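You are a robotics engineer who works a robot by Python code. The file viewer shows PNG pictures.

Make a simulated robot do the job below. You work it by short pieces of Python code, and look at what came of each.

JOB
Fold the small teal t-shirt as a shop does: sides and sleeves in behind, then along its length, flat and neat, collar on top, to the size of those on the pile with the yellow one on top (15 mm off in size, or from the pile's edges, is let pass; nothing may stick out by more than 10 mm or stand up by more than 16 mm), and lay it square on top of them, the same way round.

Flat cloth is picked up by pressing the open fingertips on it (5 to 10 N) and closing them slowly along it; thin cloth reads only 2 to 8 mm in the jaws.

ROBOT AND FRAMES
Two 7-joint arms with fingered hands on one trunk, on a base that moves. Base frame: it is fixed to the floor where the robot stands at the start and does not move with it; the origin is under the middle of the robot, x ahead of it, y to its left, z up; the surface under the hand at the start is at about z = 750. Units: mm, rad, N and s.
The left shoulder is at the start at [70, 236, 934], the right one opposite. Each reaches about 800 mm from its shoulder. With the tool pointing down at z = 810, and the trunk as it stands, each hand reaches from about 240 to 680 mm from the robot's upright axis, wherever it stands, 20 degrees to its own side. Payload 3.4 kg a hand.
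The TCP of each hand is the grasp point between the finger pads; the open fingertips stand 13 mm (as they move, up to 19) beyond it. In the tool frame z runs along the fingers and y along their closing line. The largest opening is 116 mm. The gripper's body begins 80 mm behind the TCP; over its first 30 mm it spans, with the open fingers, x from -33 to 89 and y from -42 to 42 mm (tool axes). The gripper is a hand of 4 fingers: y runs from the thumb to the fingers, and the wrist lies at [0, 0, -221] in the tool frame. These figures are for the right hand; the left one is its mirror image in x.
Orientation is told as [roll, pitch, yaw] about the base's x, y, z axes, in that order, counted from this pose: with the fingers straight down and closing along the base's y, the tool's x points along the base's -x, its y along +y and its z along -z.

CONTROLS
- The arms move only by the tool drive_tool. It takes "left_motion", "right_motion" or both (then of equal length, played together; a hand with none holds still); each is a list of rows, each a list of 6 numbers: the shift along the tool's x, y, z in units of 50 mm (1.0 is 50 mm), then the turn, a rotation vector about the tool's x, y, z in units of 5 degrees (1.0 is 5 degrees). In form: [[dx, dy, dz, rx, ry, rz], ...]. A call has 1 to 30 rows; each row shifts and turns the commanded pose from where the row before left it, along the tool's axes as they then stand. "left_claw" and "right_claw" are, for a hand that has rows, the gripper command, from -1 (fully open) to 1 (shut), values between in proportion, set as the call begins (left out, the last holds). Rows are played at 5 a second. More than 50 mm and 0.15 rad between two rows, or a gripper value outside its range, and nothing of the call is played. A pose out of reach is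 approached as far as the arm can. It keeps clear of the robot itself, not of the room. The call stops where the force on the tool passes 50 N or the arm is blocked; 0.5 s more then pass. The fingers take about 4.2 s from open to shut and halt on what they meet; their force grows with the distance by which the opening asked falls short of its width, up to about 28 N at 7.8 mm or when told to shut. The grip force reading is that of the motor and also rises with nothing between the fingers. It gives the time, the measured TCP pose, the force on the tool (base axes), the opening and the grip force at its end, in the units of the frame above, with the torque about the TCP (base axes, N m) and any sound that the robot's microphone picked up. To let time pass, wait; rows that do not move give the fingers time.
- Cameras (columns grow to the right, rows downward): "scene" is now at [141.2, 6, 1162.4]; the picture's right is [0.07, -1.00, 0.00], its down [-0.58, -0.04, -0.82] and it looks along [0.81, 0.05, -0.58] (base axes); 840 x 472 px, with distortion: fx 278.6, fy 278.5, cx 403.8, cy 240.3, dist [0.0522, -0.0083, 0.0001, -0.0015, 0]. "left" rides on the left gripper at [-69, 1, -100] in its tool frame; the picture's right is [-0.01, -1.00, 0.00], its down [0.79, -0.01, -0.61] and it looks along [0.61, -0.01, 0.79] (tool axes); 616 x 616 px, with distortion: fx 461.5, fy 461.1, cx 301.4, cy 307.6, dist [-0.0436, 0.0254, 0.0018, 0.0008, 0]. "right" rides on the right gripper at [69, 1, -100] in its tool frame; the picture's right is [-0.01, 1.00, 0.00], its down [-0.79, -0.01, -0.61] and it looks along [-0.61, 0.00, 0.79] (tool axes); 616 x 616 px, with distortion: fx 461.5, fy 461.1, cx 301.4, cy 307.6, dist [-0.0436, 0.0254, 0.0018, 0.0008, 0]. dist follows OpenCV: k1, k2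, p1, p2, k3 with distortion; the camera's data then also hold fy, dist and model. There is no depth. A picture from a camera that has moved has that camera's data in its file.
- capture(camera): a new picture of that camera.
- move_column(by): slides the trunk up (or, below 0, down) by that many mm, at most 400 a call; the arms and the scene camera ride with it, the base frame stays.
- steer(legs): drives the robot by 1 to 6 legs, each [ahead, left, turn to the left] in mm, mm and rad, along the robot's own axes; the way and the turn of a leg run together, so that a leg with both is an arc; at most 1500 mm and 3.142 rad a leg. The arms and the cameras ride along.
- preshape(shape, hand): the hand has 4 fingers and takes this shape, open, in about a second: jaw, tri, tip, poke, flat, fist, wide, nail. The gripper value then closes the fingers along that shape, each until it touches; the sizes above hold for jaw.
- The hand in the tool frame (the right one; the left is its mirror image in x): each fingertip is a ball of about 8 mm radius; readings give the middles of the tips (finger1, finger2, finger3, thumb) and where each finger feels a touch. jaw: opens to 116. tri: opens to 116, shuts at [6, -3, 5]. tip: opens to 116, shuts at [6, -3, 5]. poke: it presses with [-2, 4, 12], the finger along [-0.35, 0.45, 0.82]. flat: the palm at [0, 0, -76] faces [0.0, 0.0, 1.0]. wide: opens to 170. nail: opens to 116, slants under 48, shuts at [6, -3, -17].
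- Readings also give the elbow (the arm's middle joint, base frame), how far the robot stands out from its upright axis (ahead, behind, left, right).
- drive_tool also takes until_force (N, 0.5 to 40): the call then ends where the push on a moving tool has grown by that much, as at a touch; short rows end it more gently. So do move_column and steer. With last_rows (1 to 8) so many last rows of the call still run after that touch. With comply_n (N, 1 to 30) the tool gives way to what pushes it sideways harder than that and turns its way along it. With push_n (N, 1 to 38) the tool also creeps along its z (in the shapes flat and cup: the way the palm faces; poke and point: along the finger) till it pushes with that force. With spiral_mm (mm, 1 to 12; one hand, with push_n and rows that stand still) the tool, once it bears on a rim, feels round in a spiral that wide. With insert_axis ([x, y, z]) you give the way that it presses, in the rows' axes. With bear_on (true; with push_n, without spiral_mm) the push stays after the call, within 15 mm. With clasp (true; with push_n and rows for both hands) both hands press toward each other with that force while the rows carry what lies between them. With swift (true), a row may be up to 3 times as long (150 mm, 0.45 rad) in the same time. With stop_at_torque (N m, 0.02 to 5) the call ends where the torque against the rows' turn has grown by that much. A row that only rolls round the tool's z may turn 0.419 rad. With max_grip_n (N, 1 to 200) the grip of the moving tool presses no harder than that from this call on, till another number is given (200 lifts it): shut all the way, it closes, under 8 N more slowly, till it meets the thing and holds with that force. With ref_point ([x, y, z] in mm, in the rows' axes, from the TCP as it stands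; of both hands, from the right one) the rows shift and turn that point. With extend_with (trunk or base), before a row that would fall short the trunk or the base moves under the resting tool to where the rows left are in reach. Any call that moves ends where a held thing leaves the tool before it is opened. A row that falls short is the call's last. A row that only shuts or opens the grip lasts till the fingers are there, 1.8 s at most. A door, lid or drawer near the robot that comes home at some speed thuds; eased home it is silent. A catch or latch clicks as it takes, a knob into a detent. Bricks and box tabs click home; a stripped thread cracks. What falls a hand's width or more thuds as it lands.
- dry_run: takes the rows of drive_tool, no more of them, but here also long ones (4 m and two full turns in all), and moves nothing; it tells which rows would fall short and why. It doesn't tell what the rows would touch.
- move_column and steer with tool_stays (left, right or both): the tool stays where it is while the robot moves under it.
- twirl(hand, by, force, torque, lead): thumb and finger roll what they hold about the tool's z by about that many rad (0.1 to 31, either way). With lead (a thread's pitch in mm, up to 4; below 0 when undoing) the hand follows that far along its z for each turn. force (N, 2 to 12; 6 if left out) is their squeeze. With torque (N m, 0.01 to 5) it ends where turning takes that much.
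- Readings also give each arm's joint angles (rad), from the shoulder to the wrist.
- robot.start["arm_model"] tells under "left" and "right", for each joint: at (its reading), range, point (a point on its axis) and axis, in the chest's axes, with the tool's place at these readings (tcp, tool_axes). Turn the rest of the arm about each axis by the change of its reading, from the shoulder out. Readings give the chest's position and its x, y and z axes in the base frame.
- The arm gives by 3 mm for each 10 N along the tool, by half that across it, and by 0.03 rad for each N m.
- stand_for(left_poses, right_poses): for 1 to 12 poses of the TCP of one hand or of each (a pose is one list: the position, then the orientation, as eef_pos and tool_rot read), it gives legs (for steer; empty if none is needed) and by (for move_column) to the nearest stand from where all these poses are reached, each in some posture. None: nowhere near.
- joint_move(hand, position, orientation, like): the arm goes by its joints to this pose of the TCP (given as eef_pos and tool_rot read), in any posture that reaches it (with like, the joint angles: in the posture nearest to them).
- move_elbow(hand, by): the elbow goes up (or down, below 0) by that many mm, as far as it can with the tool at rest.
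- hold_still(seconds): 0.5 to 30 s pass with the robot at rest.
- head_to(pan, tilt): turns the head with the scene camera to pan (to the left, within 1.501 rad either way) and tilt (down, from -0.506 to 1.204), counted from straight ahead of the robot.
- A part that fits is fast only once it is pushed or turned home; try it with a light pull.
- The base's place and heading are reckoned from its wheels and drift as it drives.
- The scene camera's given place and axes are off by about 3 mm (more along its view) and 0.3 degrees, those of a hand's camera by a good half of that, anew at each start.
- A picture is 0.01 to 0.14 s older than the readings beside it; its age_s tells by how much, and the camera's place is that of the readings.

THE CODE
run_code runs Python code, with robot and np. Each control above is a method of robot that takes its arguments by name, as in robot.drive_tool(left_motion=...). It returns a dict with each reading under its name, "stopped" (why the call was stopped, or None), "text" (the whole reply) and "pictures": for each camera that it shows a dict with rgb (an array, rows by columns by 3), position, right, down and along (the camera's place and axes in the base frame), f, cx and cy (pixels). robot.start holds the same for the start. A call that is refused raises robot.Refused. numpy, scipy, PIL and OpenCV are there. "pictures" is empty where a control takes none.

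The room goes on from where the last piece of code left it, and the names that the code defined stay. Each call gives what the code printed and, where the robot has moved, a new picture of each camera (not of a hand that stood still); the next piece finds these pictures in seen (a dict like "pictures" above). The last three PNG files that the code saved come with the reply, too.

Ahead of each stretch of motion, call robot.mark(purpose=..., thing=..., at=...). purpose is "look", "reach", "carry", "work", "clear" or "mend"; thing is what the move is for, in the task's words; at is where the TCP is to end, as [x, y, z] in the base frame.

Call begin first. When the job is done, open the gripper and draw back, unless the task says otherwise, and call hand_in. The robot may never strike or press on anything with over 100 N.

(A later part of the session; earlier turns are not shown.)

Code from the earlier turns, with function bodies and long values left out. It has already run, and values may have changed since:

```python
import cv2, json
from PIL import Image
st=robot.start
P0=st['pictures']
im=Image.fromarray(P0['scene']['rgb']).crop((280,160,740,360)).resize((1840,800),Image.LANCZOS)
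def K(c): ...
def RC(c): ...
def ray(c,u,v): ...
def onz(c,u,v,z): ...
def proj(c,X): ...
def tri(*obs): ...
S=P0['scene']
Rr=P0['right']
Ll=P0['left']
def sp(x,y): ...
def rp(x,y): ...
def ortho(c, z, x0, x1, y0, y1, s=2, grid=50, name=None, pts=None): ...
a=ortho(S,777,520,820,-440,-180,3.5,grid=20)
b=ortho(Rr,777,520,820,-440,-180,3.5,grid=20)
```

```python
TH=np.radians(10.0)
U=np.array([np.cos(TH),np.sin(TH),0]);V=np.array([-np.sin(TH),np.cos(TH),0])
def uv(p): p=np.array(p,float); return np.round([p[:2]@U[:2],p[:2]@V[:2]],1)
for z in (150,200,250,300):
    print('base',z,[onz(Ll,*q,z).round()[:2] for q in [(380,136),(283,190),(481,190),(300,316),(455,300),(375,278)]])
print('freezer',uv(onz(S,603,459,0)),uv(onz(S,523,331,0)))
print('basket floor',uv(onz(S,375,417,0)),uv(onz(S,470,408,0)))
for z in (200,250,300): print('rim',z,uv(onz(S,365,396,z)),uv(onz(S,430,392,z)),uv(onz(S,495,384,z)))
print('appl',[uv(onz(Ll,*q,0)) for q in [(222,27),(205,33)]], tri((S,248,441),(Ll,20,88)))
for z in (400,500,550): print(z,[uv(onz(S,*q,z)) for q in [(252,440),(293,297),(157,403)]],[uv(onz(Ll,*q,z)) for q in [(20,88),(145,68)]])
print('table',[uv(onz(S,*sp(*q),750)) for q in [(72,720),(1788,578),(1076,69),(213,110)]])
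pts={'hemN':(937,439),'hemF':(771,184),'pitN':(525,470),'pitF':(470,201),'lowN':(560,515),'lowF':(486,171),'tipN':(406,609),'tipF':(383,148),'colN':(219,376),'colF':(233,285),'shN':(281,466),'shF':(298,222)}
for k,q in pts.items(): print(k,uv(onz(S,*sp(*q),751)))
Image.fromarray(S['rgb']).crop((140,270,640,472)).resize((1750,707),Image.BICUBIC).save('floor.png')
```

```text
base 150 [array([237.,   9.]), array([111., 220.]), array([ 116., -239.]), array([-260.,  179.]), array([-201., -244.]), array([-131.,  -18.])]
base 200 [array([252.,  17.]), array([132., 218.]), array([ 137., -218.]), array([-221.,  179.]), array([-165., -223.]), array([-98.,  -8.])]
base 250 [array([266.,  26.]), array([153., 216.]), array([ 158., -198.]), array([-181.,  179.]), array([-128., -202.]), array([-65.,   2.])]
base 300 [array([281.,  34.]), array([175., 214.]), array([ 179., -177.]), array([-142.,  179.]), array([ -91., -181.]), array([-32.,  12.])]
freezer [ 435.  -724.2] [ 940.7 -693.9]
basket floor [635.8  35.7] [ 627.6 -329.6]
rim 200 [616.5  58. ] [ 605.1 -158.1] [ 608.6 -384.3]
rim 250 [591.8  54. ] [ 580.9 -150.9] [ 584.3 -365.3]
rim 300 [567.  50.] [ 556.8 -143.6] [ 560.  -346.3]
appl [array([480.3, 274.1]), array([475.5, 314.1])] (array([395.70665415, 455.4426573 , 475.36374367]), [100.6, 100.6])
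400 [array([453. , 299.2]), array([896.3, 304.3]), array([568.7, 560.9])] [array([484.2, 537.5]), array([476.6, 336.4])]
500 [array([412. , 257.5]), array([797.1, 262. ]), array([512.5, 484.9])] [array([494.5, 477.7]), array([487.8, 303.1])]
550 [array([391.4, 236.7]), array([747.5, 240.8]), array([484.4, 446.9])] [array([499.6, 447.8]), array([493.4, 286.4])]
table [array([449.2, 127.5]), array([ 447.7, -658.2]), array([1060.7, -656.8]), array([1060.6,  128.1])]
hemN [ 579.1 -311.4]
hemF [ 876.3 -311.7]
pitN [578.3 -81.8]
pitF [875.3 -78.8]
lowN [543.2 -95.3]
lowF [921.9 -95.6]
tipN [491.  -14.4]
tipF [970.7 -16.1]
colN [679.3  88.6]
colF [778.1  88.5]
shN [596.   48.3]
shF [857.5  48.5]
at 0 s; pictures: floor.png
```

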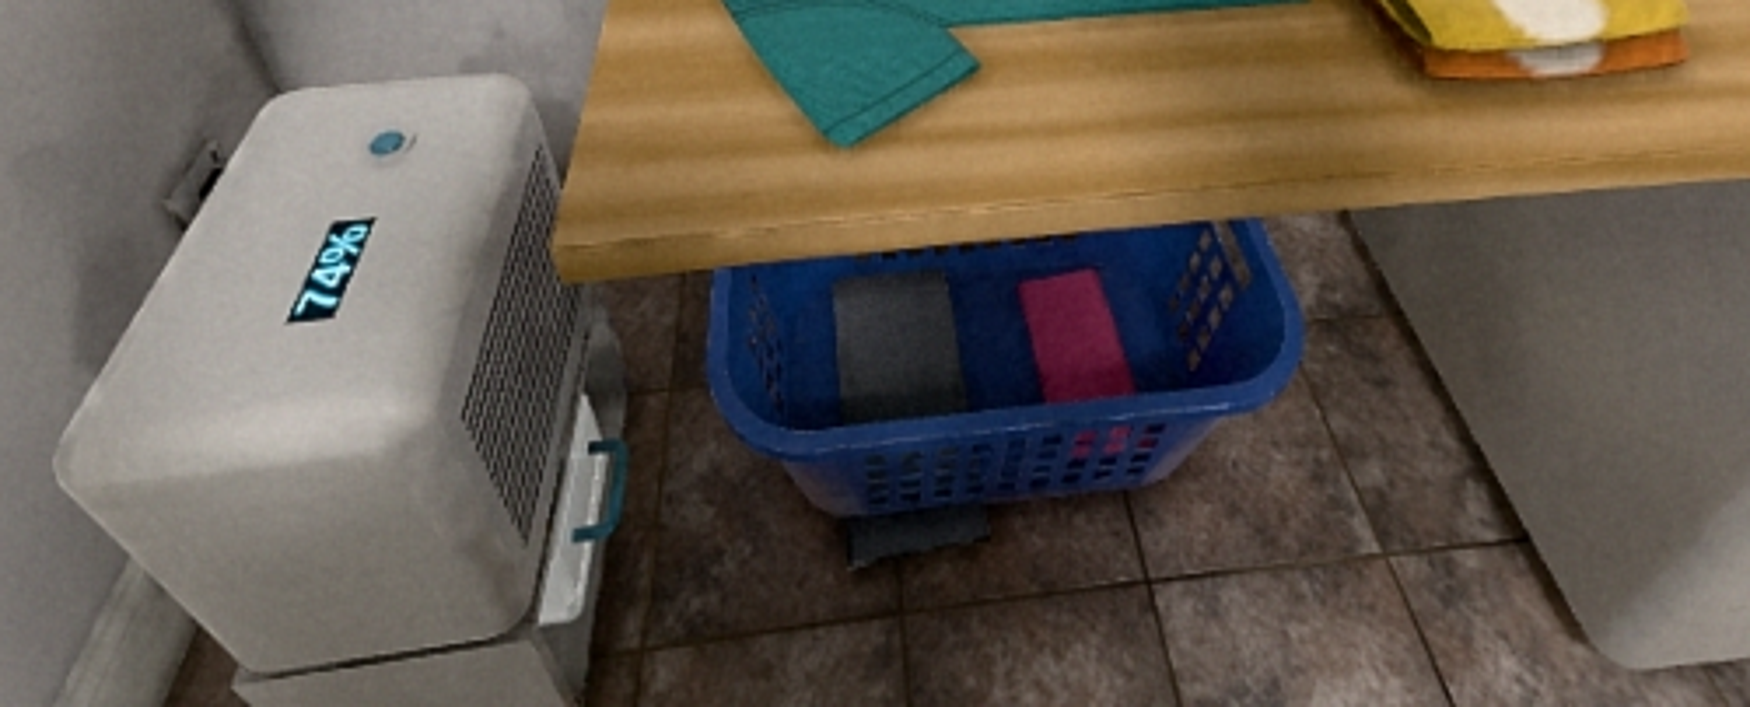

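```python
from scipy.spatial.transform import Rotation as Rot, Slerp
from scipy.optimize import least_squares
AM=st['arm_model']
R0=np.diag([-1.,1,-1])
def rotm(rpy): return Rot.from_euler('xyz',rpy).as_matrix()@R0
def rpy(R): return Rot.from_matrix(R@R0.T).as_euler('xyz')
def fk(h,q):
    m=AM[h];R=np.eye(3);t=np.zeros(3);pts=[]
    for i in range(7):
        a=np.array(m['axis'][i]);p=np.array(m['point'][i]);pts.append(R@p+t)
        Ri=Rot.from_rotvec(a/np.linalg.norm(a)*(q[i]-m['at'][i])).as_matrix()
        t=R@(p-Ri@p)+t;R=R@Ri
    return R@np.array(m['tcp'])+t,R@np.array(m['tool_axes']).T,np.array(pts)
def ik(h,p,R,q0=None):
    m=AM[h];rg=np.array(m['range']);q0=np.array(m['at'] if q0 is None else q0)
    mid=rg.mean(1);hw=(rg[:,1]-rg[:,0])/2
    def f(q):
        a,b,_=fk(h,q);return np.r_[(a-p),300*Rot.from_matrix(b@R.T).as_rotvec(),1.0*((q-mid)/hw)**5,0.2*(q-q0)]
    s=least_squares(f,np.clip(q0,rg[:,0]+.02,rg[:,1]-.02),bounds=(rg[:,0],rg[:,1]),max_nfev=80)
    return s.x,np.linalg.norm(s.fun[:6]),np.minimum(s.x-rg[:,0],rg[:,1]-s.x).min()
def Rz(d): return Rot.from_euler('z',d,degrees=True).as_matrix()
def Rt(yaw,tilt=0,tdir=0):
    # table frame; fingers lean by tilt (deg) toward direction tdir (deg from +u)
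    ax=np.array([np.sin(np.radians(tdir)),-np.cos(np.radians(tdir)),0])
    return Rot.from_rotvec(ax*np.radians(tilt)).as_matrix()@Rz(yaw)@R0
def test(h,poses,stand):
    u0,v0,hd,dz=stand;q=None
    for n,p,R in poses:
        pc=Rz(-hd)@(np.array(p,float)-[u0+5,v0,934+dz]);q,e,mg=ik(h,pc,Rz(-hd)@R,q)
        print('  ',h,n,'err %.1f margin %.2f'%(e,mg),q.round(2),'elbow',fk(h,q)[2][3].round())
print(Rt(0,30,0)[:,2])
Lp=[('nearG',(535,-45,765),Rt(90+33)),('nearR',(750,-45,775),Rt(90-33,25,180-33)),('farG',(925,-45,765),Rt(90-33)),('farR',(710,-45,775),Rt(90+33,40,33))]
for yw in (90,-90):
  Rp=[('nearG',(602,-280,765),Rt(yw)),('nearR',(690,-280,772),Rt(yw,30,180)),('farG',(858,-280,765),Rt(yw)),('farR',(770,-280,772),Rt(yw,40,0))]
  for stand in [(285,-200,0,60),(285,-200,0,140)]:
    print(stand,yw)
    if yw==90:test('left',Lp,stand)
    test('right',Rp,stand)
# wall cabinet: bottom front edge
def uvz(p): return np.r_[uv(p),round(p[2],1)]
def edge(c1,a,c2,b):
    o1,d1=ray(c1,*a);o2,d2=ray(c2,*b)
    A=np.array([[d1@U,-d2@U],[d1[2],-d2[2]]]);t=np.linalg.solve(A,[(o2-o1)@U,(o2-o1)[2]]);return uvz(o1+t[0]*d1),uvz(o2+t[1]*d2)
print(edge(S,(372,149),Rr,(400,568)),edge(S,(480,145),Rr,(400,568)))
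Image.fromarray(S['rgb']).crop((290,10,620,200)).resize((1320,760),Image.BICUBIC).save('cab.png')
```

```text
[ 0.5        0.        -0.8660254]
(285, -200, 0, 60) 90
   left nearG err 31.5 margin 0.00 [ 2.24  0.79 -2.23  2.51 -1.33  1.15  2.08] elbow [242. 413. 118.]
   left nearR err 0.0 margin 0.32 [ 1.85  0.35 -2.06  1.33 -1.09  1.69  0.27] elbow [326. 307.  62.]
   left farG err 0.0 margin 0.46 [ 1.6   0.12 -1.76  0.5  -1.39  1.51 -0.2 ] elbow [342. 240.   5.]
   left farR err 0.0 margin 0.20 [ 1.92  0.55 -2.06  2.31 -2.06  1.63  2.36] elbow [303. 356.  74.]
   right nearG err 0.0 margin 0.22 [ 1.85  0.64 -1.85  2.3   1.67 -1.34 -1.53] elbow [ 296. -377.   58.]
   right nearR err 0.0 margin 0.35 [ 1.69  0.4  -1.83  1.45  2.15 -1.66 -2.15] elbow [ 329. -318.   25.]
   right farG err 0.0 margin 0.53 [ 1.65  0.26 -1.75  1.08  1.72 -1.47 -2.33] elbow [ 338. -279.   18.]
   right farR err 0.0 margin 0.32 [ 1.59  0.65 -1.77  2.19  0.77 -1.43 -1.48] elbow [ 303. -378.   -1.]
(285, -200, 0, 140) 90
   left nearG err 17.0 margin 0.00 [ 1.67  0.9  -2.08  2.51 -1.86  1.28  2.21] elbow [257. 435.   6.]
   left nearR err 0.0 margin 0.37 [ 1.62  0.35 -1.98  1.27 -1.27  1.63  0.28] elbow [333. 306.   3.]
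   left farG err 0.2 margin 0.20 [ 1.42 -0.02 -1.65  0.24 -1.53  1.41 -0.32] elbow [337. 203. -41.]
   left farR err 0.0 margin 0.30 [ 1.71  0.48 -2.16  2.21 -2.29  1.59  2.45] elbow [320. 342.  20.]
   right nearG err 0.0 margin 0.27 [ 1.57  0.63 -1.88  2.24  1.37 -1.33 -1.5 ] elbow [ 305. -374.   -9.]
   right nearR err 0.0 margin 0.41 [ 1.49  0.38 -1.8   1.37  1.98 -1.59 -2.19] elbow [ 330. -311.  -28.]
   right farG err 0.0 margin 0.62 [ 1.47  0.23 -1.7   1.02  1.57 -1.39 -2.35] elbow [ 338. -272.  -32.]
   right farR err 0.0 margin 0.42 [ 1.24  0.64 -1.7   2.09  0.47 -1.42 -1.53] elbow [ 290. -376.  -79.]
(285, -200, 0, 60) -90
   right nearG err 0.1 margin 0.22 [ 2.21  0.5  -2.16  2.3   1.87 -1.04  1.55] elbow [ 279. -346.  138.]
   right nearR err 0.0 margin 0.37 [ 1.72  0.4  -1.87  1.45  2.18 -1.64  0.98] elbow [ 328. -317.   31.]
   right farG err 0.0 margin 0.54 [ 1.66  0.26 -1.77  1.08  1.73 -1.46  0.81] elbow [ 338. -279.   20.]
   right farR err 0.0 margin 0.32 [ 1.58  0.65 -1.76  2.19  0.76 -1.44  1.65] elbow [ 302. -379.   -3.]
(285, -200, 0, 140) -90
   right nearG err 0.1 margin 0.27 [ 1.93  0.47 -2.21  2.24  1.55 -1.01  1.68] elbow [ 312. -339.   74.]
   right nearR err 0.0 margin 0.44 [ 1.52  0.37 -1.85  1.37  2.02 -1.57  0.94] elbow [ 331. -310.  -21.]
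   right farG err 0.0 margin 0.63 [ 1.47  0.23 -1.71  1.02  1.57 -1.38  0.79] elbow [ 338. -272.  -31.]
   right farR err 0.0 margin 0.42 [ 1.23  0.64 -1.68  2.09  0.47 -1.42  1.6 ] elbow [ 289. -377.  -82.]
(array([1004.6,  -15.6,  894.1]), array([1004.6, -233.6,  894.1])) (array([1000.8, -353.4,  895.7]), array([1000.8, -233.7,  895.7]))
at 0 s; pictures: cab.png
```

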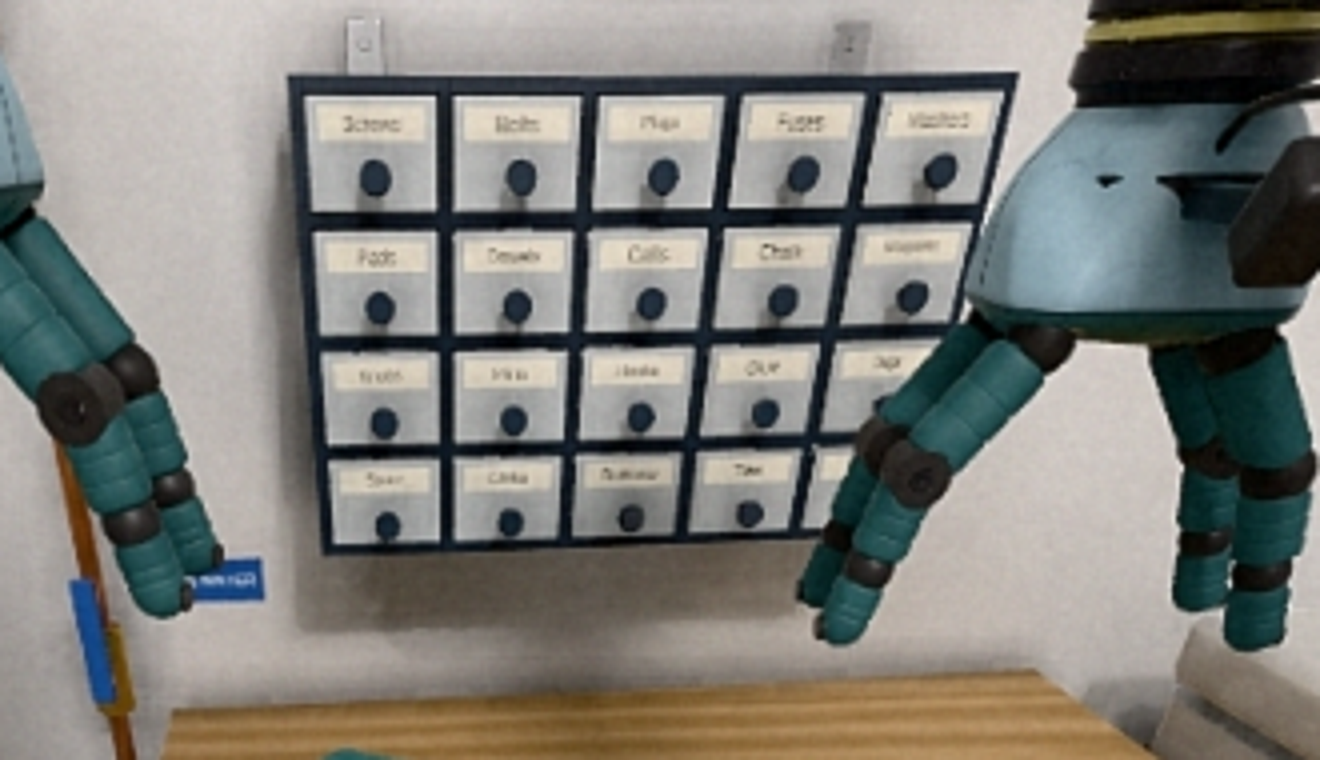

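```python
def W(u,v,z): return U*u+V*v+np.array([0,0,z])
def show(r,keys=('eef_pos','tool_rot','contact_force','width','grasp_force')):
    global last
    last=r
    print('t',r.get('time'),'stopped',r.get('stopped'),'base',r.get('robot x, y, heading'),'chest',r.get('chest position'))
    for h in('left','right'):
        if h+'_eef_pos' in r: print(' ',h,'uvz',uvz(np.array(r[h+'_eef_pos'])),{k:r.get(h+'_'+k) for k in keys[1:]})
robot.mark(purpose='reach',thing='the small teal t-shirt',at=W(535,-45,860).round().tolist())
r=robot.move_column(by=80);show(r)
b=np.array(r['robot x, y, heading']);d=Rz(-np.degrees(b[2])-5)@(W(215,-190,0)-[b[0],b[1],0])
r=robot.steer(legs=[[float(d[0]),float(d[1]),float(TH-b[2])]]);show(r)
r=robot.head_to(pan=0.0,tilt=0.95);show(r);print(r['text'])
```

```text
t 1.6 stopped None base [-2.6, -2.1, -0.001] chest [3.1, 0.2, 1013.8]
  left uvz [ 494.4   94.5 1138.5] {'tool_rot': [0.0, 0.0, -0.002], 'contact_force': [-0.7, 0.0, -0.6], 'width': 116.0, 'grasp_force': 0.0}
  right uvz [ 504.6 -257.  1108.3] {'tool_rot': [0.0, 0.002, 0.0], 'contact_force': [-0.3, 0.4, 0.0], 'width': 116.0, 'grasp_force': 0.0}
t 4.0 stopped None base [247.4, -147.7, 0.172] chest [250.8, -146.1, 1013.8]
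  left uvz [ 689.    -8.1 1138.2] {'tool_rot': [0.0, 0.002, 0.176], 'contact_force': [-0.4, 0.2, 0.0], 'width': 116.0, 'grasp_force': 0.2}
  right uvz [ 760.7 -351.6 1108.1] {'tool_rot': [0.0, 0.002, 0.178], 'contact_force': [-0.4, 0.3, 0.1], 'width': 116.0, 'grasp_force': 0.0}
t 5.2 stopped None base [247.6, -147.8, 0.172] chest [250.0, -146.0, 1013.8]
  left uvz [ 687.8   -7.7 1138.9] {'tool_rot': [0.0, 0.0, 0.176], 'contact_force': [-0.4, -0.1, -0.3], 'width': 116.0, 'grasp_force': 0.1}
  right uvz [ 759.6 -351.2 1108.9] {'tool_rot': [0.0, 0.0, 0.178], 'contact_force': [-0.5, 0.2, -0.2], 'width': 116.0, 'grasp_force': 0.2}
time: 5.2
left_eef_pos: [678.7, 111.9, 1138.9]
left_tool_rot: [0.0, 0.0, 0.176]
left_contact_force: [-0.4, -0.1, -0.3]
left_torque: [0.02, -0.08, -0.01]
left_width: 116.0
left_grasp_force: 0.1
left_shape: jaw
left_fingertips: [[-18.6, 65.5, 4.7], [19.6, 65.9, 5.1], [18.9, -66.3, 6.1], [-19.5, -66.3, 5.1]]
left_joint angles: [2.656, 0.297, -2.33, 1.03, -0.578, 1.895, -1.082]
left_elbow: [404.0, 182.0, 1242.0]
right_eef_pos: [809.1, -214.0, 1108.9]
right_tool_rot: [0.0, 0.0, 0.178]
right_contact_force: [-0.5, 0.2, -0.2]
right_torque: [-0.02, -0.09, 0.02]
right_width: 116.0
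right_grasp_force: 0.2
right_shape: jaw
right_fingertips: [[18.6, 65.6, 4.8], [-19.3, 66.0, 5.0], [-19.3, -65.7, 5.2], [18.3, -66.5, 4.9]]
right_joint angles: [2.402, 0.068, -2.452, 0.572, 2.616, -1.93, -1.26]
right_elbow: [556.0, -331.0, 1201.0]
trunk travel left (down, up): [-521.0, 419.0]
robot x, y, heading: [247.6, -147.8, 0.172]
stands out: [590.0, 260.0, 370.0, 310.0]
chest position: [250.0, -146.0, 1013.8]
chest axes: [[0.9843, 0.1765, -0.0029], [-0.1765, 0.9843, -0.0002], [0.0029, 0.0007, 1.0]]
head pan, tilt: [0.0, 0.951]
at 5 s; pictures: scene, right, left
```

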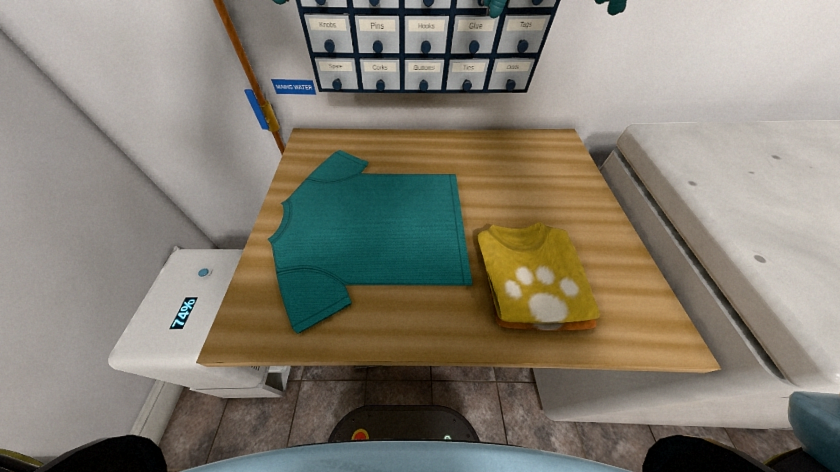

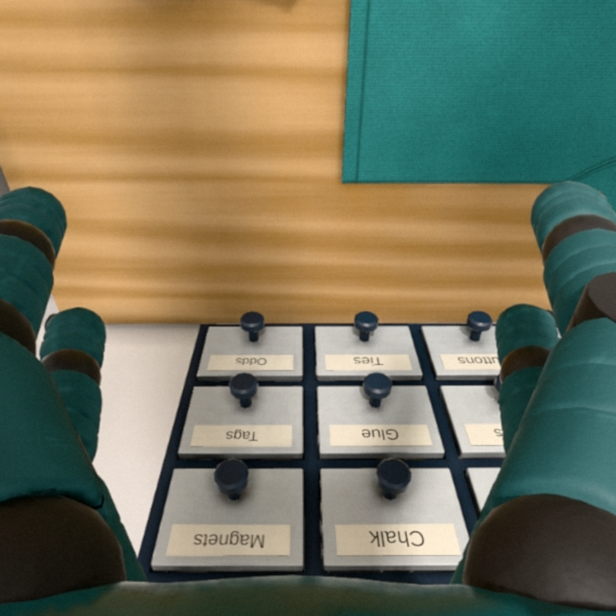

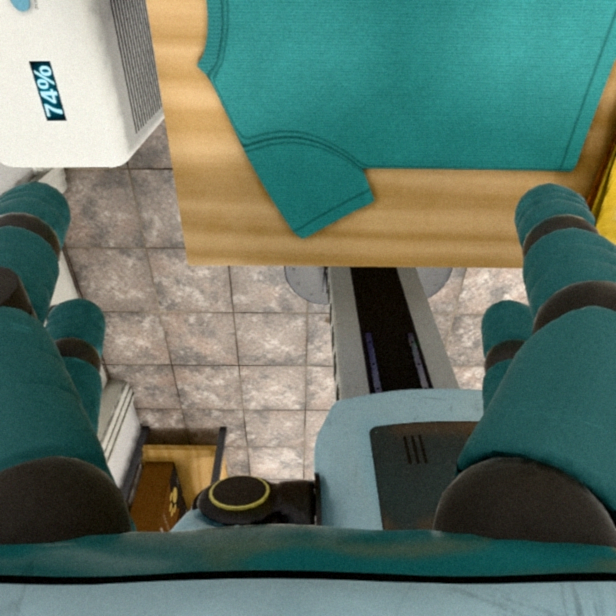

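```python
P1=dict(seen)
def top(c,z,u0,u1,v0,v1,s=2,grid=20,name=None,marks=None):
    H=int((u1-u0)*s);Wd=int((v1-v0)*s)
    us=u1-(np.arange(H)+.5)/s; vs=v1-(np.arange(Wd)+.5)/s
    A,B=np.meshgrid(us,vs,indexing='ij')
    X=A.ravel()[:,None]*U+B.ravel()[:,None]*V+np.array([0,0,z])
    q=proj(c,X).astype(np.float32)
    im=np.ascontiguousarray(cv2.remap(c['rgb'],q[:,0].reshape(H,Wd),q[:,1].reshape(H,Wd),cv2.INTER_CUBIC))
    if grid:
        ov=im.copy()
        for x in range(int(np.ceil(u0/grid)*grid),int(u1),grid): r_=int((u1-x)*s);cv2.line(ov,(0,r_),(Wd,r_),(255,255,255),1)
        for y in range(int(np.ceil(v0/grid)*grid),int(v1),grid): c_=int((v1-y)*s);cv2.line(ov,(c_,0),(c_,H),(255,255,255),1)
        im=cv2.addWeighted(im,.8,ov,.2,0)
        g=grid if grid*s>=45 else 2*grid
        for x in range(int(np.ceil(u0/g)*g),int(u1),g): cv2.putText(im,str(x),(2,int((u1-x)*s)+4),0,0.45,(255,0,0),1,cv2.LINE_AA)
        for y in range(int(np.ceil(v0/g)*g),int(v1),g): cv2.putText(im,str(y),(int((v1-y)*s)-14,12),0,0.45,(255,0,0),1,cv2.LINE_AA)
    for m in (marks or []): cv2.circle(im,(int((v1-m[1])*s),int((u1-m[0])*s)),4,(255,0,255),1)
    if name: Image.fromarray(im).save(name)
    return im
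top(P1['scene'],751,430,1000,-540,150,2.4,name='a.png');top(P1['left'],751,430,820,-380,150,3,name='b.png')
S1,L1,R1=P1['scene'],P1['left'],P1['right']
for n,q in dict(tip=(303,238),low=(375,201),pit=(365,168),hem=(573,171),col=(197,67),tab=(188,265)).items(): print(n,uv(onz(L1,*q,751)))
print('hemF',uv(onz(R1,342,183,751)),uv(onz(S1,456.5,174,751)))
for a,b in [((511,84),(252,321)),((468,84),(366,321)),((527,92),(200,324))]:
    X,e=tri((S1,*a),(R1,*b));print('cab',uvz(X),e)
```

```text
tip [488.3 -10.8]
low [536.9 -92.1]
pit [575.4 -77.2]
hem [ 576.1 -306.4]
col [674.3  93.6]
tab [449.  132.4]
hemF [ 878.9 -308.2] [ 873. -314.]
cab [ 904.8 -388.9  945.1] [1.8, 1.8]
cab [ 902.4 -305.9  947.9] [2.4, 2.4]
cab [ 931.4 -436.2  915.9] [1.8, 1.8]
at 5 s; pictures: a.png, b.png
```

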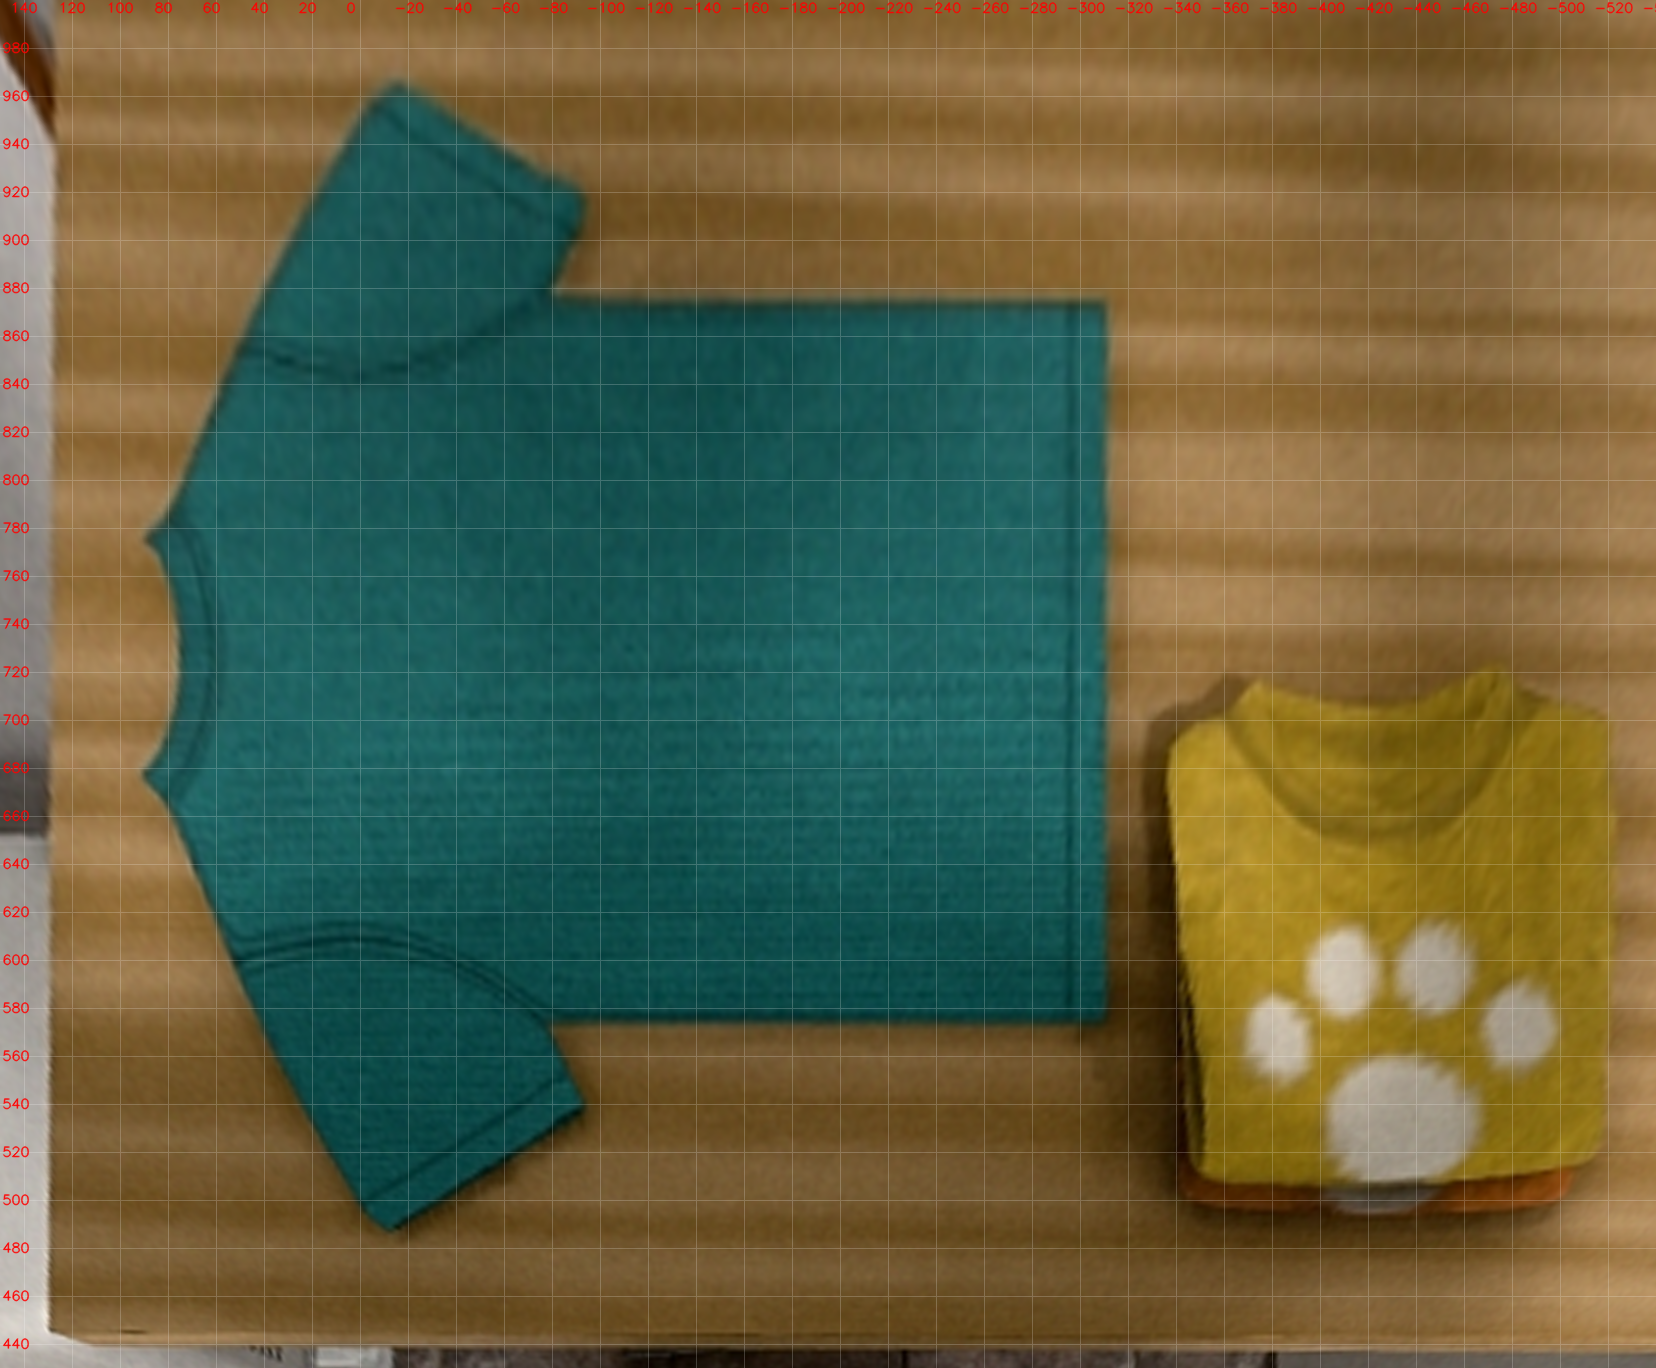

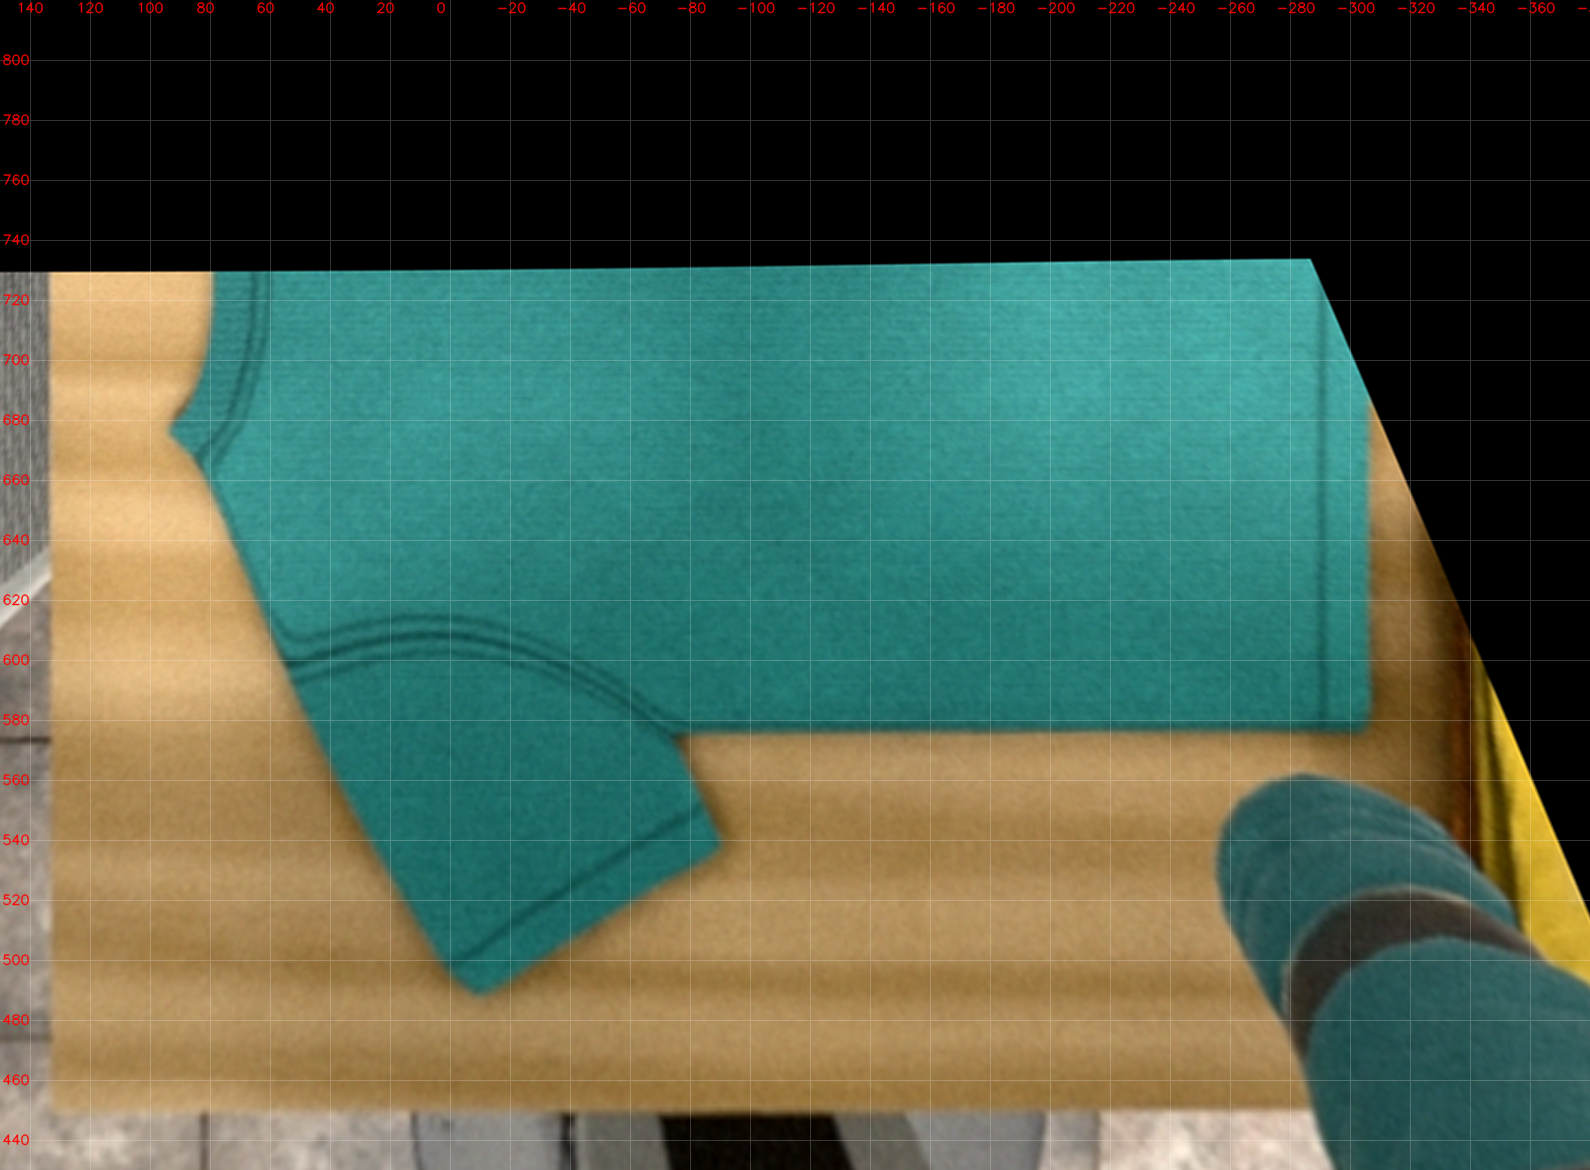

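```python
RT=Rz(10.0)
def cur(h,r=None):
    r=r or last
    return RT.T@np.array(r[h+'_eef_pos'],float),RT.T@rotm(r[h+'_tool_rot'])
from scipy.interpolate import PchipInterpolator
def path(start,wps,n,ease=0.6,knots=None):
    ps=np.array([start[0]]+[np.array(w[0],float) for w in wps]);Rs=Rot.from_matrix([start[1]]+[w[1] for w in wps])
    if knots is None:
        d=np.linalg.norm(np.diff(ps,axis=0),axis=1)+200*(Rs[:-1].inv()*Rs[1:]).magnitude()+1e-3
        knots=np.r_[0,np.cumsum(d)]/d.sum()
    t=np.arange(1,n+1)/n;s=np.clip((1-ease)*t+ease*(t*t*(3-2*t)),0,1)
    knots=np.array(knots,float);knots[-1]=1
    return list(zip(PchipInterpolator(knots,ps)(s),Slerp(knots,Rs)(s).as_matrix()))
def rows(start,poses):
    p,R=start;out=[]
    for q,Q in poses:
        out.append([float(x) for x in np.r_[R.T@(np.array(q)-p)/50,Rot.from_matrix(R.T@Q).as_rotvec()/np.radians(5)]]);p,R=np.array(q,float),Q
    return out
def claw(w): return float(1-2*w/116)
def plan(n,left=None,right=None,**k):
    a={}
    for h,w in(('left',left),('right',right)):
        if w is not None: a[h+'_motion']=rows(cur(h),path(cur(h),w,n,**k))
    for h,m in a.items():
        m=np.array(m);print(h,'max step %.0f mm %.3f rad'%(np.linalg.norm(m[:,:3],axis=1).max()*50,np.linalg.norm(m[:,3:],axis=1).max()*np.radians(5)))
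    return a
def dry(a):
    r=robot.dry_run(**a);print('DRY',r['text'][:700]);return r
def Wp(p): return W(*p).round().tolist()
a=plan(20,left=[((560,-32,930),Rt(90)),((534,-39,800),Rt(121))],right=[((630,-290,920),Rt(67)),((599,-282,800),Rt(90))],knots=[0,.72,1],ease=.5)
d=dry(a)
```

```text
left_motion max step 24 mm 0.136 rad
right_motion max step 22 mm 0.101 rad
DRY every row is in reach
left fingertips at the last pose, as now bent (base frame): [[469.0, 25.0, 795.0], [494.0, -4.0, 795.0], [594.0, 83.0, 795.0], [569.0, 112.0, 795.0]]
right fingertips at the last pose, as now bent (base frame): [[575.0, -204.0, 795.0], [569.0, -167.0, 795.0], [699.0, -144.0, 795.0], [705.0, -181.0, 795.0]]
at 5 s; pictures: scene
```

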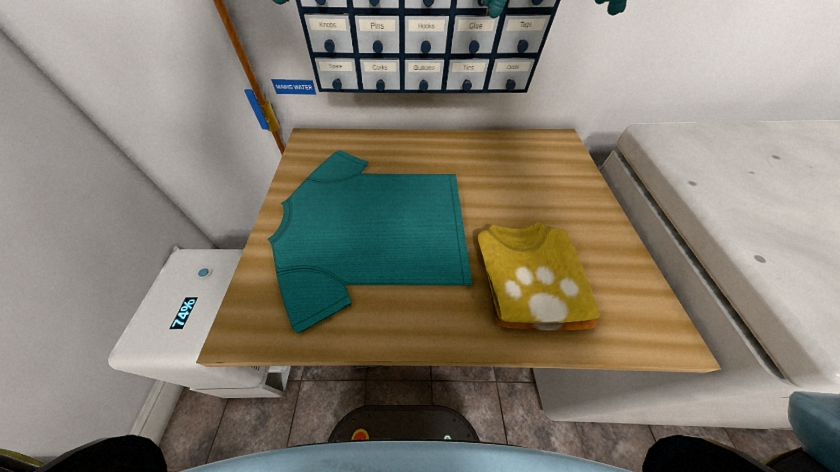

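```python
robot.mark(purpose='reach',thing='near sleeve and side of the teal t-shirt',at=Wp((534,-39,768)))
r=robot.drive_tool(**a,left_claw=claw(30),right_claw=claw(28));show(r);print(r['text'])
```

```text
t 10.5 stopped None base [247.6, -147.8, 0.172] chest [249.4, -146.0, 1014.1]
  left uvz [533.3 -39.1 799.6] {'tool_rot': [0.003, -0.003, 2.286], 'contact_force': [0.3, -1.0, 0.6], 'width': 29.6, 'grasp_force': 0.0}
  right uvz [ 597.2 -282.3  800. ] {'tool_rot': [0.0, 0.0, 1.744], 'contact_force': [-0.5, -0.4, 0.2], 'width': 26.8, 'grasp_force': 0.1}
time: 10.5
left_eef_pos: [532.0, 54.1, 799.6]
left_tool_rot: [0.003, -0.003, 2.286]
left_contact_force: [0.3, -1.0, 0.6]
left_torque: [0.15, 0.04, 0.01]
left_width: 29.6
left_grasp_force: 0.0
left_shape: jaw
left_fingertips: [[-19.0, 23.7, 4.7], [19.5, 23.1, 5.3], [19.6, -22.4, 4.7], [-19.2, -23.1, 4.3]]
left_joint angles: [2.3, 0.803, -2.244, 2.414, -1.302, 1.154, 1.922]
left_elbow: [405.0, 306.0, 1138.0]
right_eef_pos: [637.1, -174.3, 800.0]
right_tool_rot: [0.0, 0.0, 1.744]
right_contact_force: [-0.5, -0.4, 0.2]
right_torque: [0.08, -0.08, 0.02]
right_width: 26.8
right_grasp_force: 0.1
right_shape: jaw
right_fingertips: [[19.0, 21.6, 5.2], [-19.4, 21.9, 4.9], [-19.2, -22.7, 4.6], [19.2, -22.3, 5.6]]
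right_joint angles: [2.173, 0.559, -2.15, 2.103, 1.918, -1.14, -1.819]
right_elbow: [587.0, -452.0, 1140.0]
left joints allow a turn about the tool's z of: [4.887, -1.222]
right joints allow a turn about the tool's z of: [5.061, -1.222]
trunk travel left (down, up): [-521.0, 419.0]
robot x, y, heading: [247.6, -147.8, 0.172]
stands out: [440.0, 260.0, 490.0, 430.0]
chest position: [249.4, -146.0, 1014.1]
chest axes: [[0.9843, 0.1765, -0.0024], [-0.1765, 0.9843, -0.0003], [0.0023, 0.0007, 1.0]]
head pan, tilt: [0.0, 0.951]
at 10 s; pictures: scene, right, left
```

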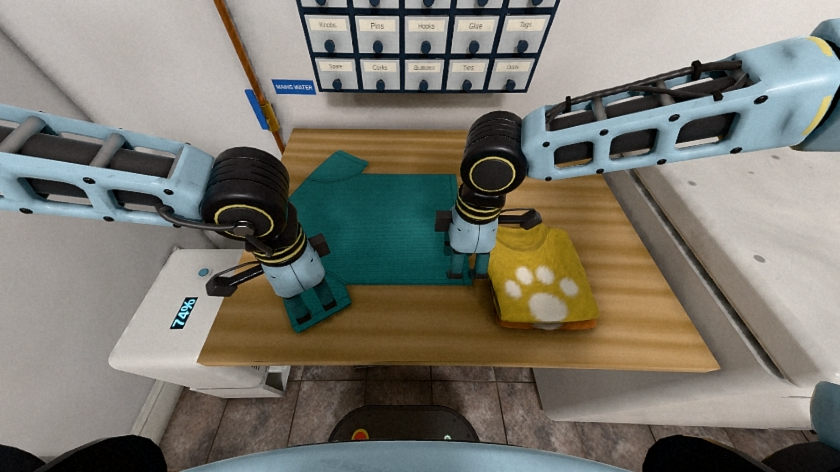

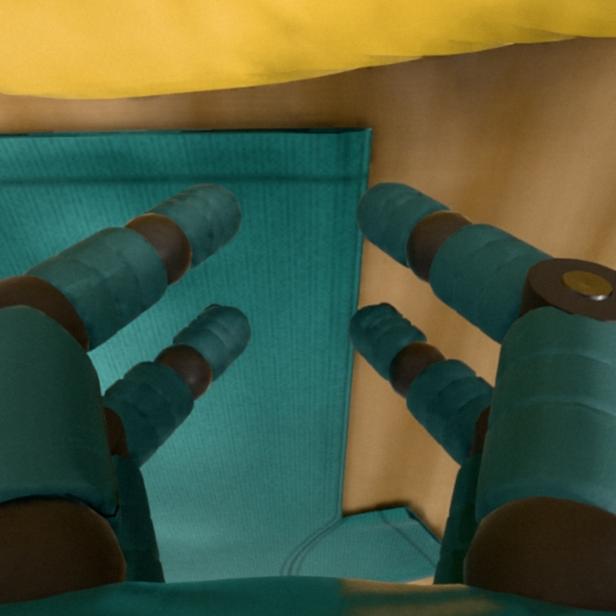

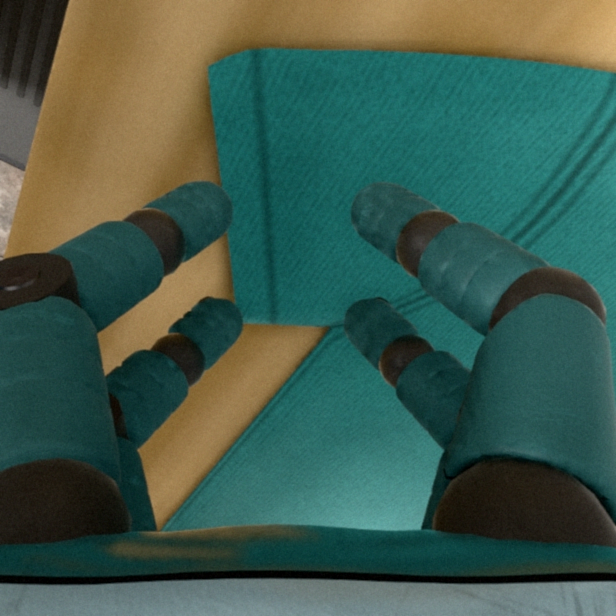

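```python
def tips(h,r=None):
    r=r or last;p,R=cur(h,r);return (np.array(r[h+'_fingertips'])@R.T+p).round(1)
print(tips('left'),tips('right'))
A=top(seen['left'],753,470,620,-120,30,5,grid=10,marks=tips('left'));B=top(seen['right'],753,530,680,-350,-200,5,grid=10,marks=tips('right'))
Image.fromarray(np.hstack([A,B])).save('a.png')
for q in [(208,67),(237,321)]: print(uv(onz(seen['left'],*q,753)))
for q in [(372,129),(342,516),(0,135)]: print(uv(onz(seen['right'],*q,753)))
print(uvz(tri((seen['right'],372,129),(L1,573,171))[0]),uvz(tri((seen['left'],237,321),(L1,375,201))[0]))
```

```text
[[503.2 -35.  795. ]
 [523.5 -67.7 794.3]
 [562.6 -44.4 794.8]
 [543.2 -10.7 795.3]] [[ 575.5 -301.3  794.8]
 [ 575.3 -262.9  795.1]
 [ 619.9 -263.1  795.4]
 [ 619.4 -301.5  794.4]]
Traceback (most recent call last):
  File "code10", line 5, in <module>
    A=top(seen['left'],753,470,620,-120,30,5,grid=10,marks=tips('left'));B=top(seen['right'],753,530,680,-350,-200,5,grid=10,marks=tips('right'))
  File "code7", line 18, in top
    for m in (marks or []): cv2.circle(im,(int((v1-m[1])*s),int((u1-m[0])*s)),4,(255,0,255),1)
              ^^^^^^^^^^^
ValueError: The truth value of an array with more than one element is ambiguous. Use a.any() or a.all()
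at 10 s; pictures: none, as the robot has not moved
```

```python
def tips(h,r=None):
    r=r or last;p,R=cur(h,r);return (np.array(r[h+'_fingertips'])@R.T+p).round(1).tolist()
A=top(seen['left'],753,470,620,-120,30,5,grid=10,marks=tips('left'));B=top(seen['right'],753,530,680,-350,-200,5,grid=10,marks=tips('right'))
Image.fromarray(np.hstack([A,B])).save('a.png')
for q in [(208,67),(237,321)]: print(uv(onz(seen['left'],*q,753)))
for q in [(372,129),(342,516),(0,135)]: print(uv(onz(seen['right'],*q,753)))
print(uvz(tri((seen['right'],372,129),(L1,573,171))[0]),uvz(tri((seen['left'],237,321),(L1,375,201))[0]))
Image.fromarray(seen['right']['rgb']).crop((0,80,400,240)).resize((1600,640),Image.BICUBIC).save('b.png')
```

```text
[487.  -15.2]
[537.2 -95.9]
[ 575.8 -307.5]
[575.3 -73.8]
[ 693.6 -307.7]
[ 575.7 -306.8  750.4] [537.5 -92.6 755.1]
at 10 s; pictures: a.png, b.png
```

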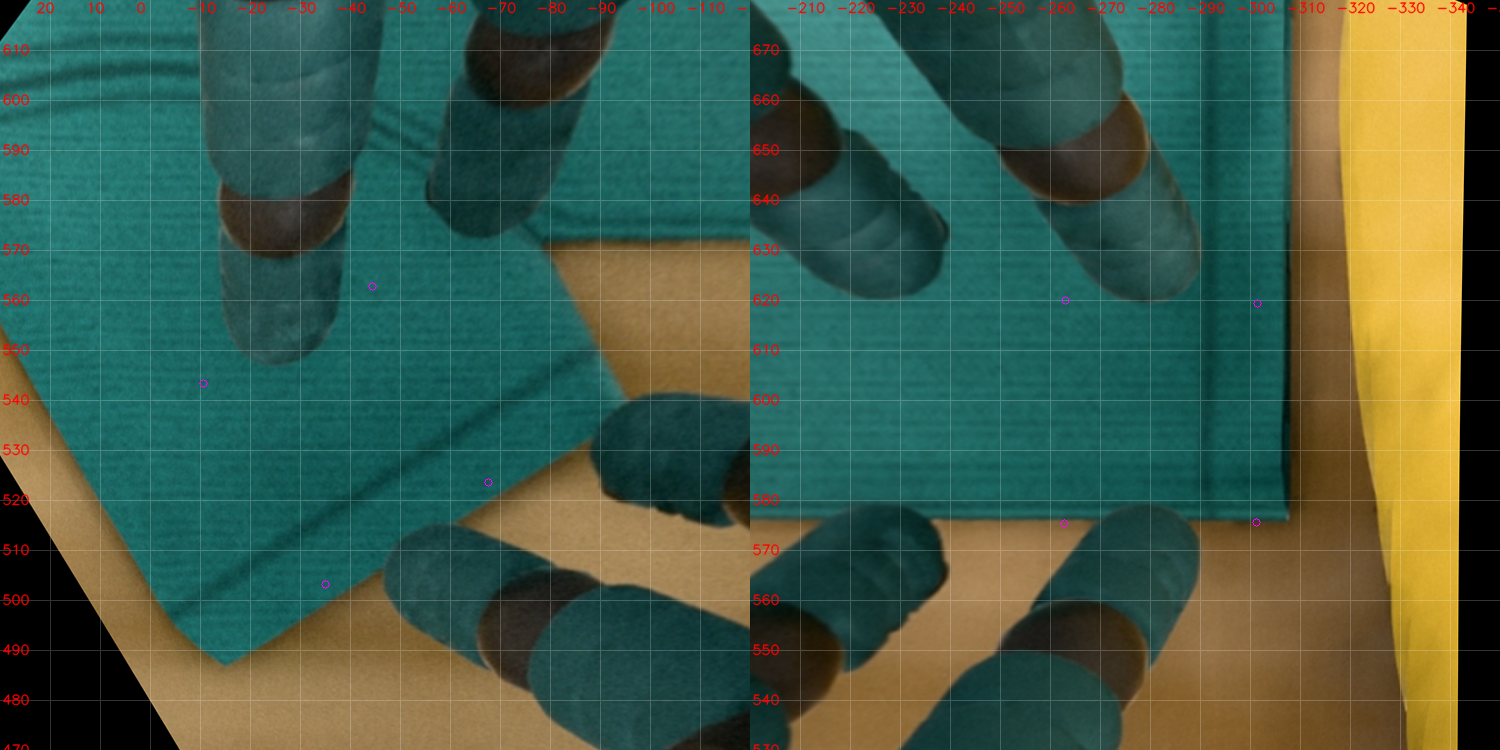

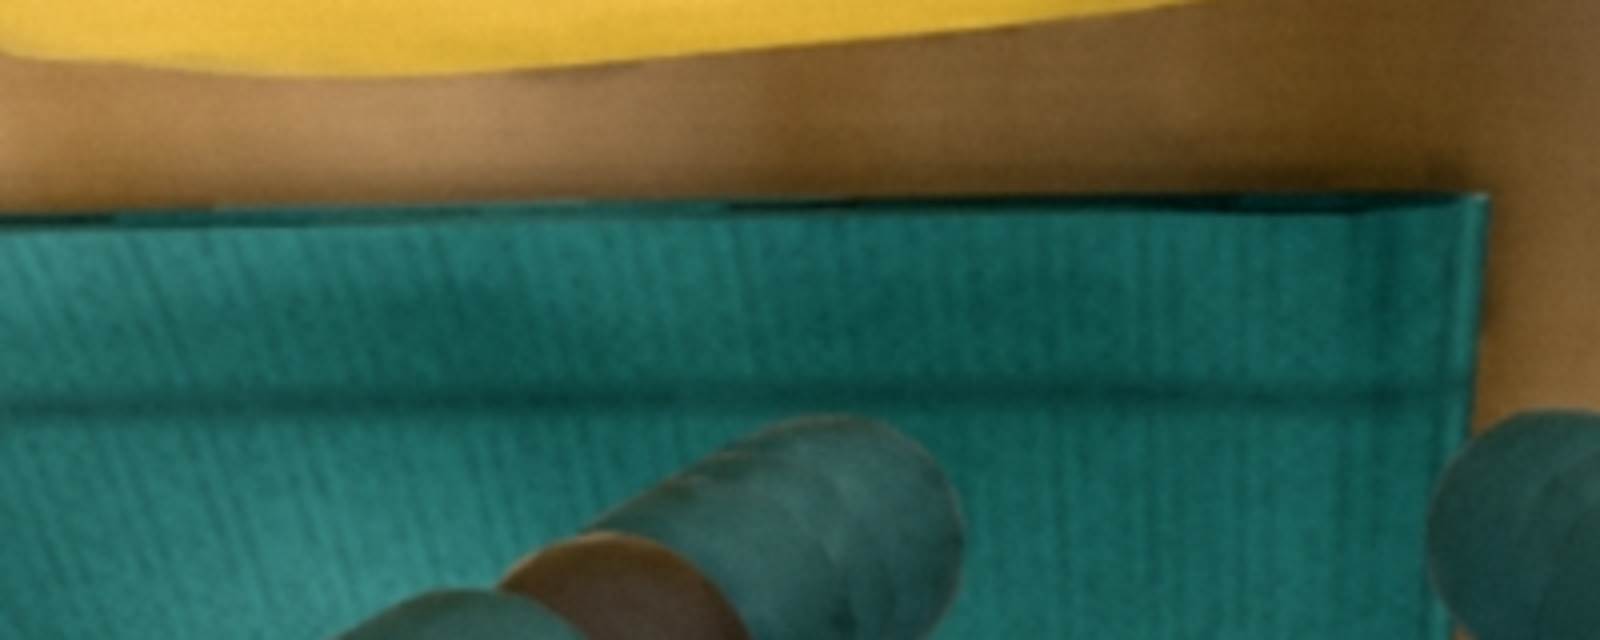

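```python
Z=lambda n:[[0.]*6]*n
a=plan(4,left=[((533.5,-39.5,769),Rt(121))],right=[((599.5,-280,769),Rt(90))])
r=robot.drive_tool(**a);show(r)
r=robot.drive_tool(left_motion=Z(4),right_motion=Z(4),push_n=7);show(r);print(r['text'][:900])
```

```text
left_motion max step 9 mm 0.001 rad
right_motion max step 10 mm 0.000 rad
t 11.8 stopped None base [247.6, -147.8, 0.172] chest [249.4, -146.0, 1013.9]
  left uvz [533.3 -40.  769.7] {'tool_rot': [-0.003, 0.002, 2.286], 'contact_force': [-0.3, 0.5, 0.8], 'width': 29.6, 'grasp_force': 0.0}
  right uvz [ 599.4 -280.1  769. ] {'tool_rot': [0.0, 0.0, 1.744], 'contact_force': [-0.1, -0.6, 0.3], 'width': 26.8, 'grasp_force': 0.1}
t 13.0 stopped None base [247.6, -147.8, 0.172] chest [248.8, -146.3, 1014.0]
  left uvz [533.  -39.9 765.8] {'tool_rot': [-0.002, 0.002, 2.286], 'contact_force': [0.0, 0.0, 5.3], 'width': 29.6, 'grasp_force': 0.1}
  right uvz [ 599.4 -279.8  765.2] {'tool_rot': [-0.005, 0.0, 1.744], 'contact_force': [0.6, -0.7, 7.0], 'width': 27.2, 'grasp_force': 0.0}
time: 13.0
left_eef_pos: [531.8, 53.3, 765.8]
left_tool_rot: [-0.002, 0.002, 2.286]
left_contact_force: [0.0, 0.0, 5.3]
left_mean force: [-0.06, 0.16, 2.35]
left_torque: [-0.1, 0.01, 0.02]
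left_width: 29.6
left_grasp_force: 0.1
left_shape: jaw
left_fingertips: [[-19.0, 23.7, 4.7], [19.5, 23.1, 5.3], [19.6, -22.4, 4.7], [-19.2, -23.1, 4.3]]
left_joint angles: [2.171, 0.796, -2.255, 2.414, -1.456, 1.122, 1.988]
left_elbow: [421.0, 307.0, 1116.0]
right_eef_pos: [638.9, -171.5, 765.2]
right_tool_rot: [-0.005, 0.0, 1.744]
right_contact_force: [0.6, -0.7, 7.0]
right_mean force: [0.26, -0.45, 3.25]
right_torque: [-0.01, -0.17, 0.02]
right_width: 27.2
right_grasp_force: 0.0
right_shape: jaw
right_fingertips: [[19.0, 21.6, 5.2], [-19.4, 21.9, 4.9], [-19.2, -22.7, 4.6], [19.2, -22.3, 5.6]]
right_joint angles: [2.1, 0.52, -2.192, 2.087, 1.831, -1.073, -1.778]
right_elbow: [598.0, -441.0, 1125.0]
le
at 13 s; pictures: scene, right, left
```

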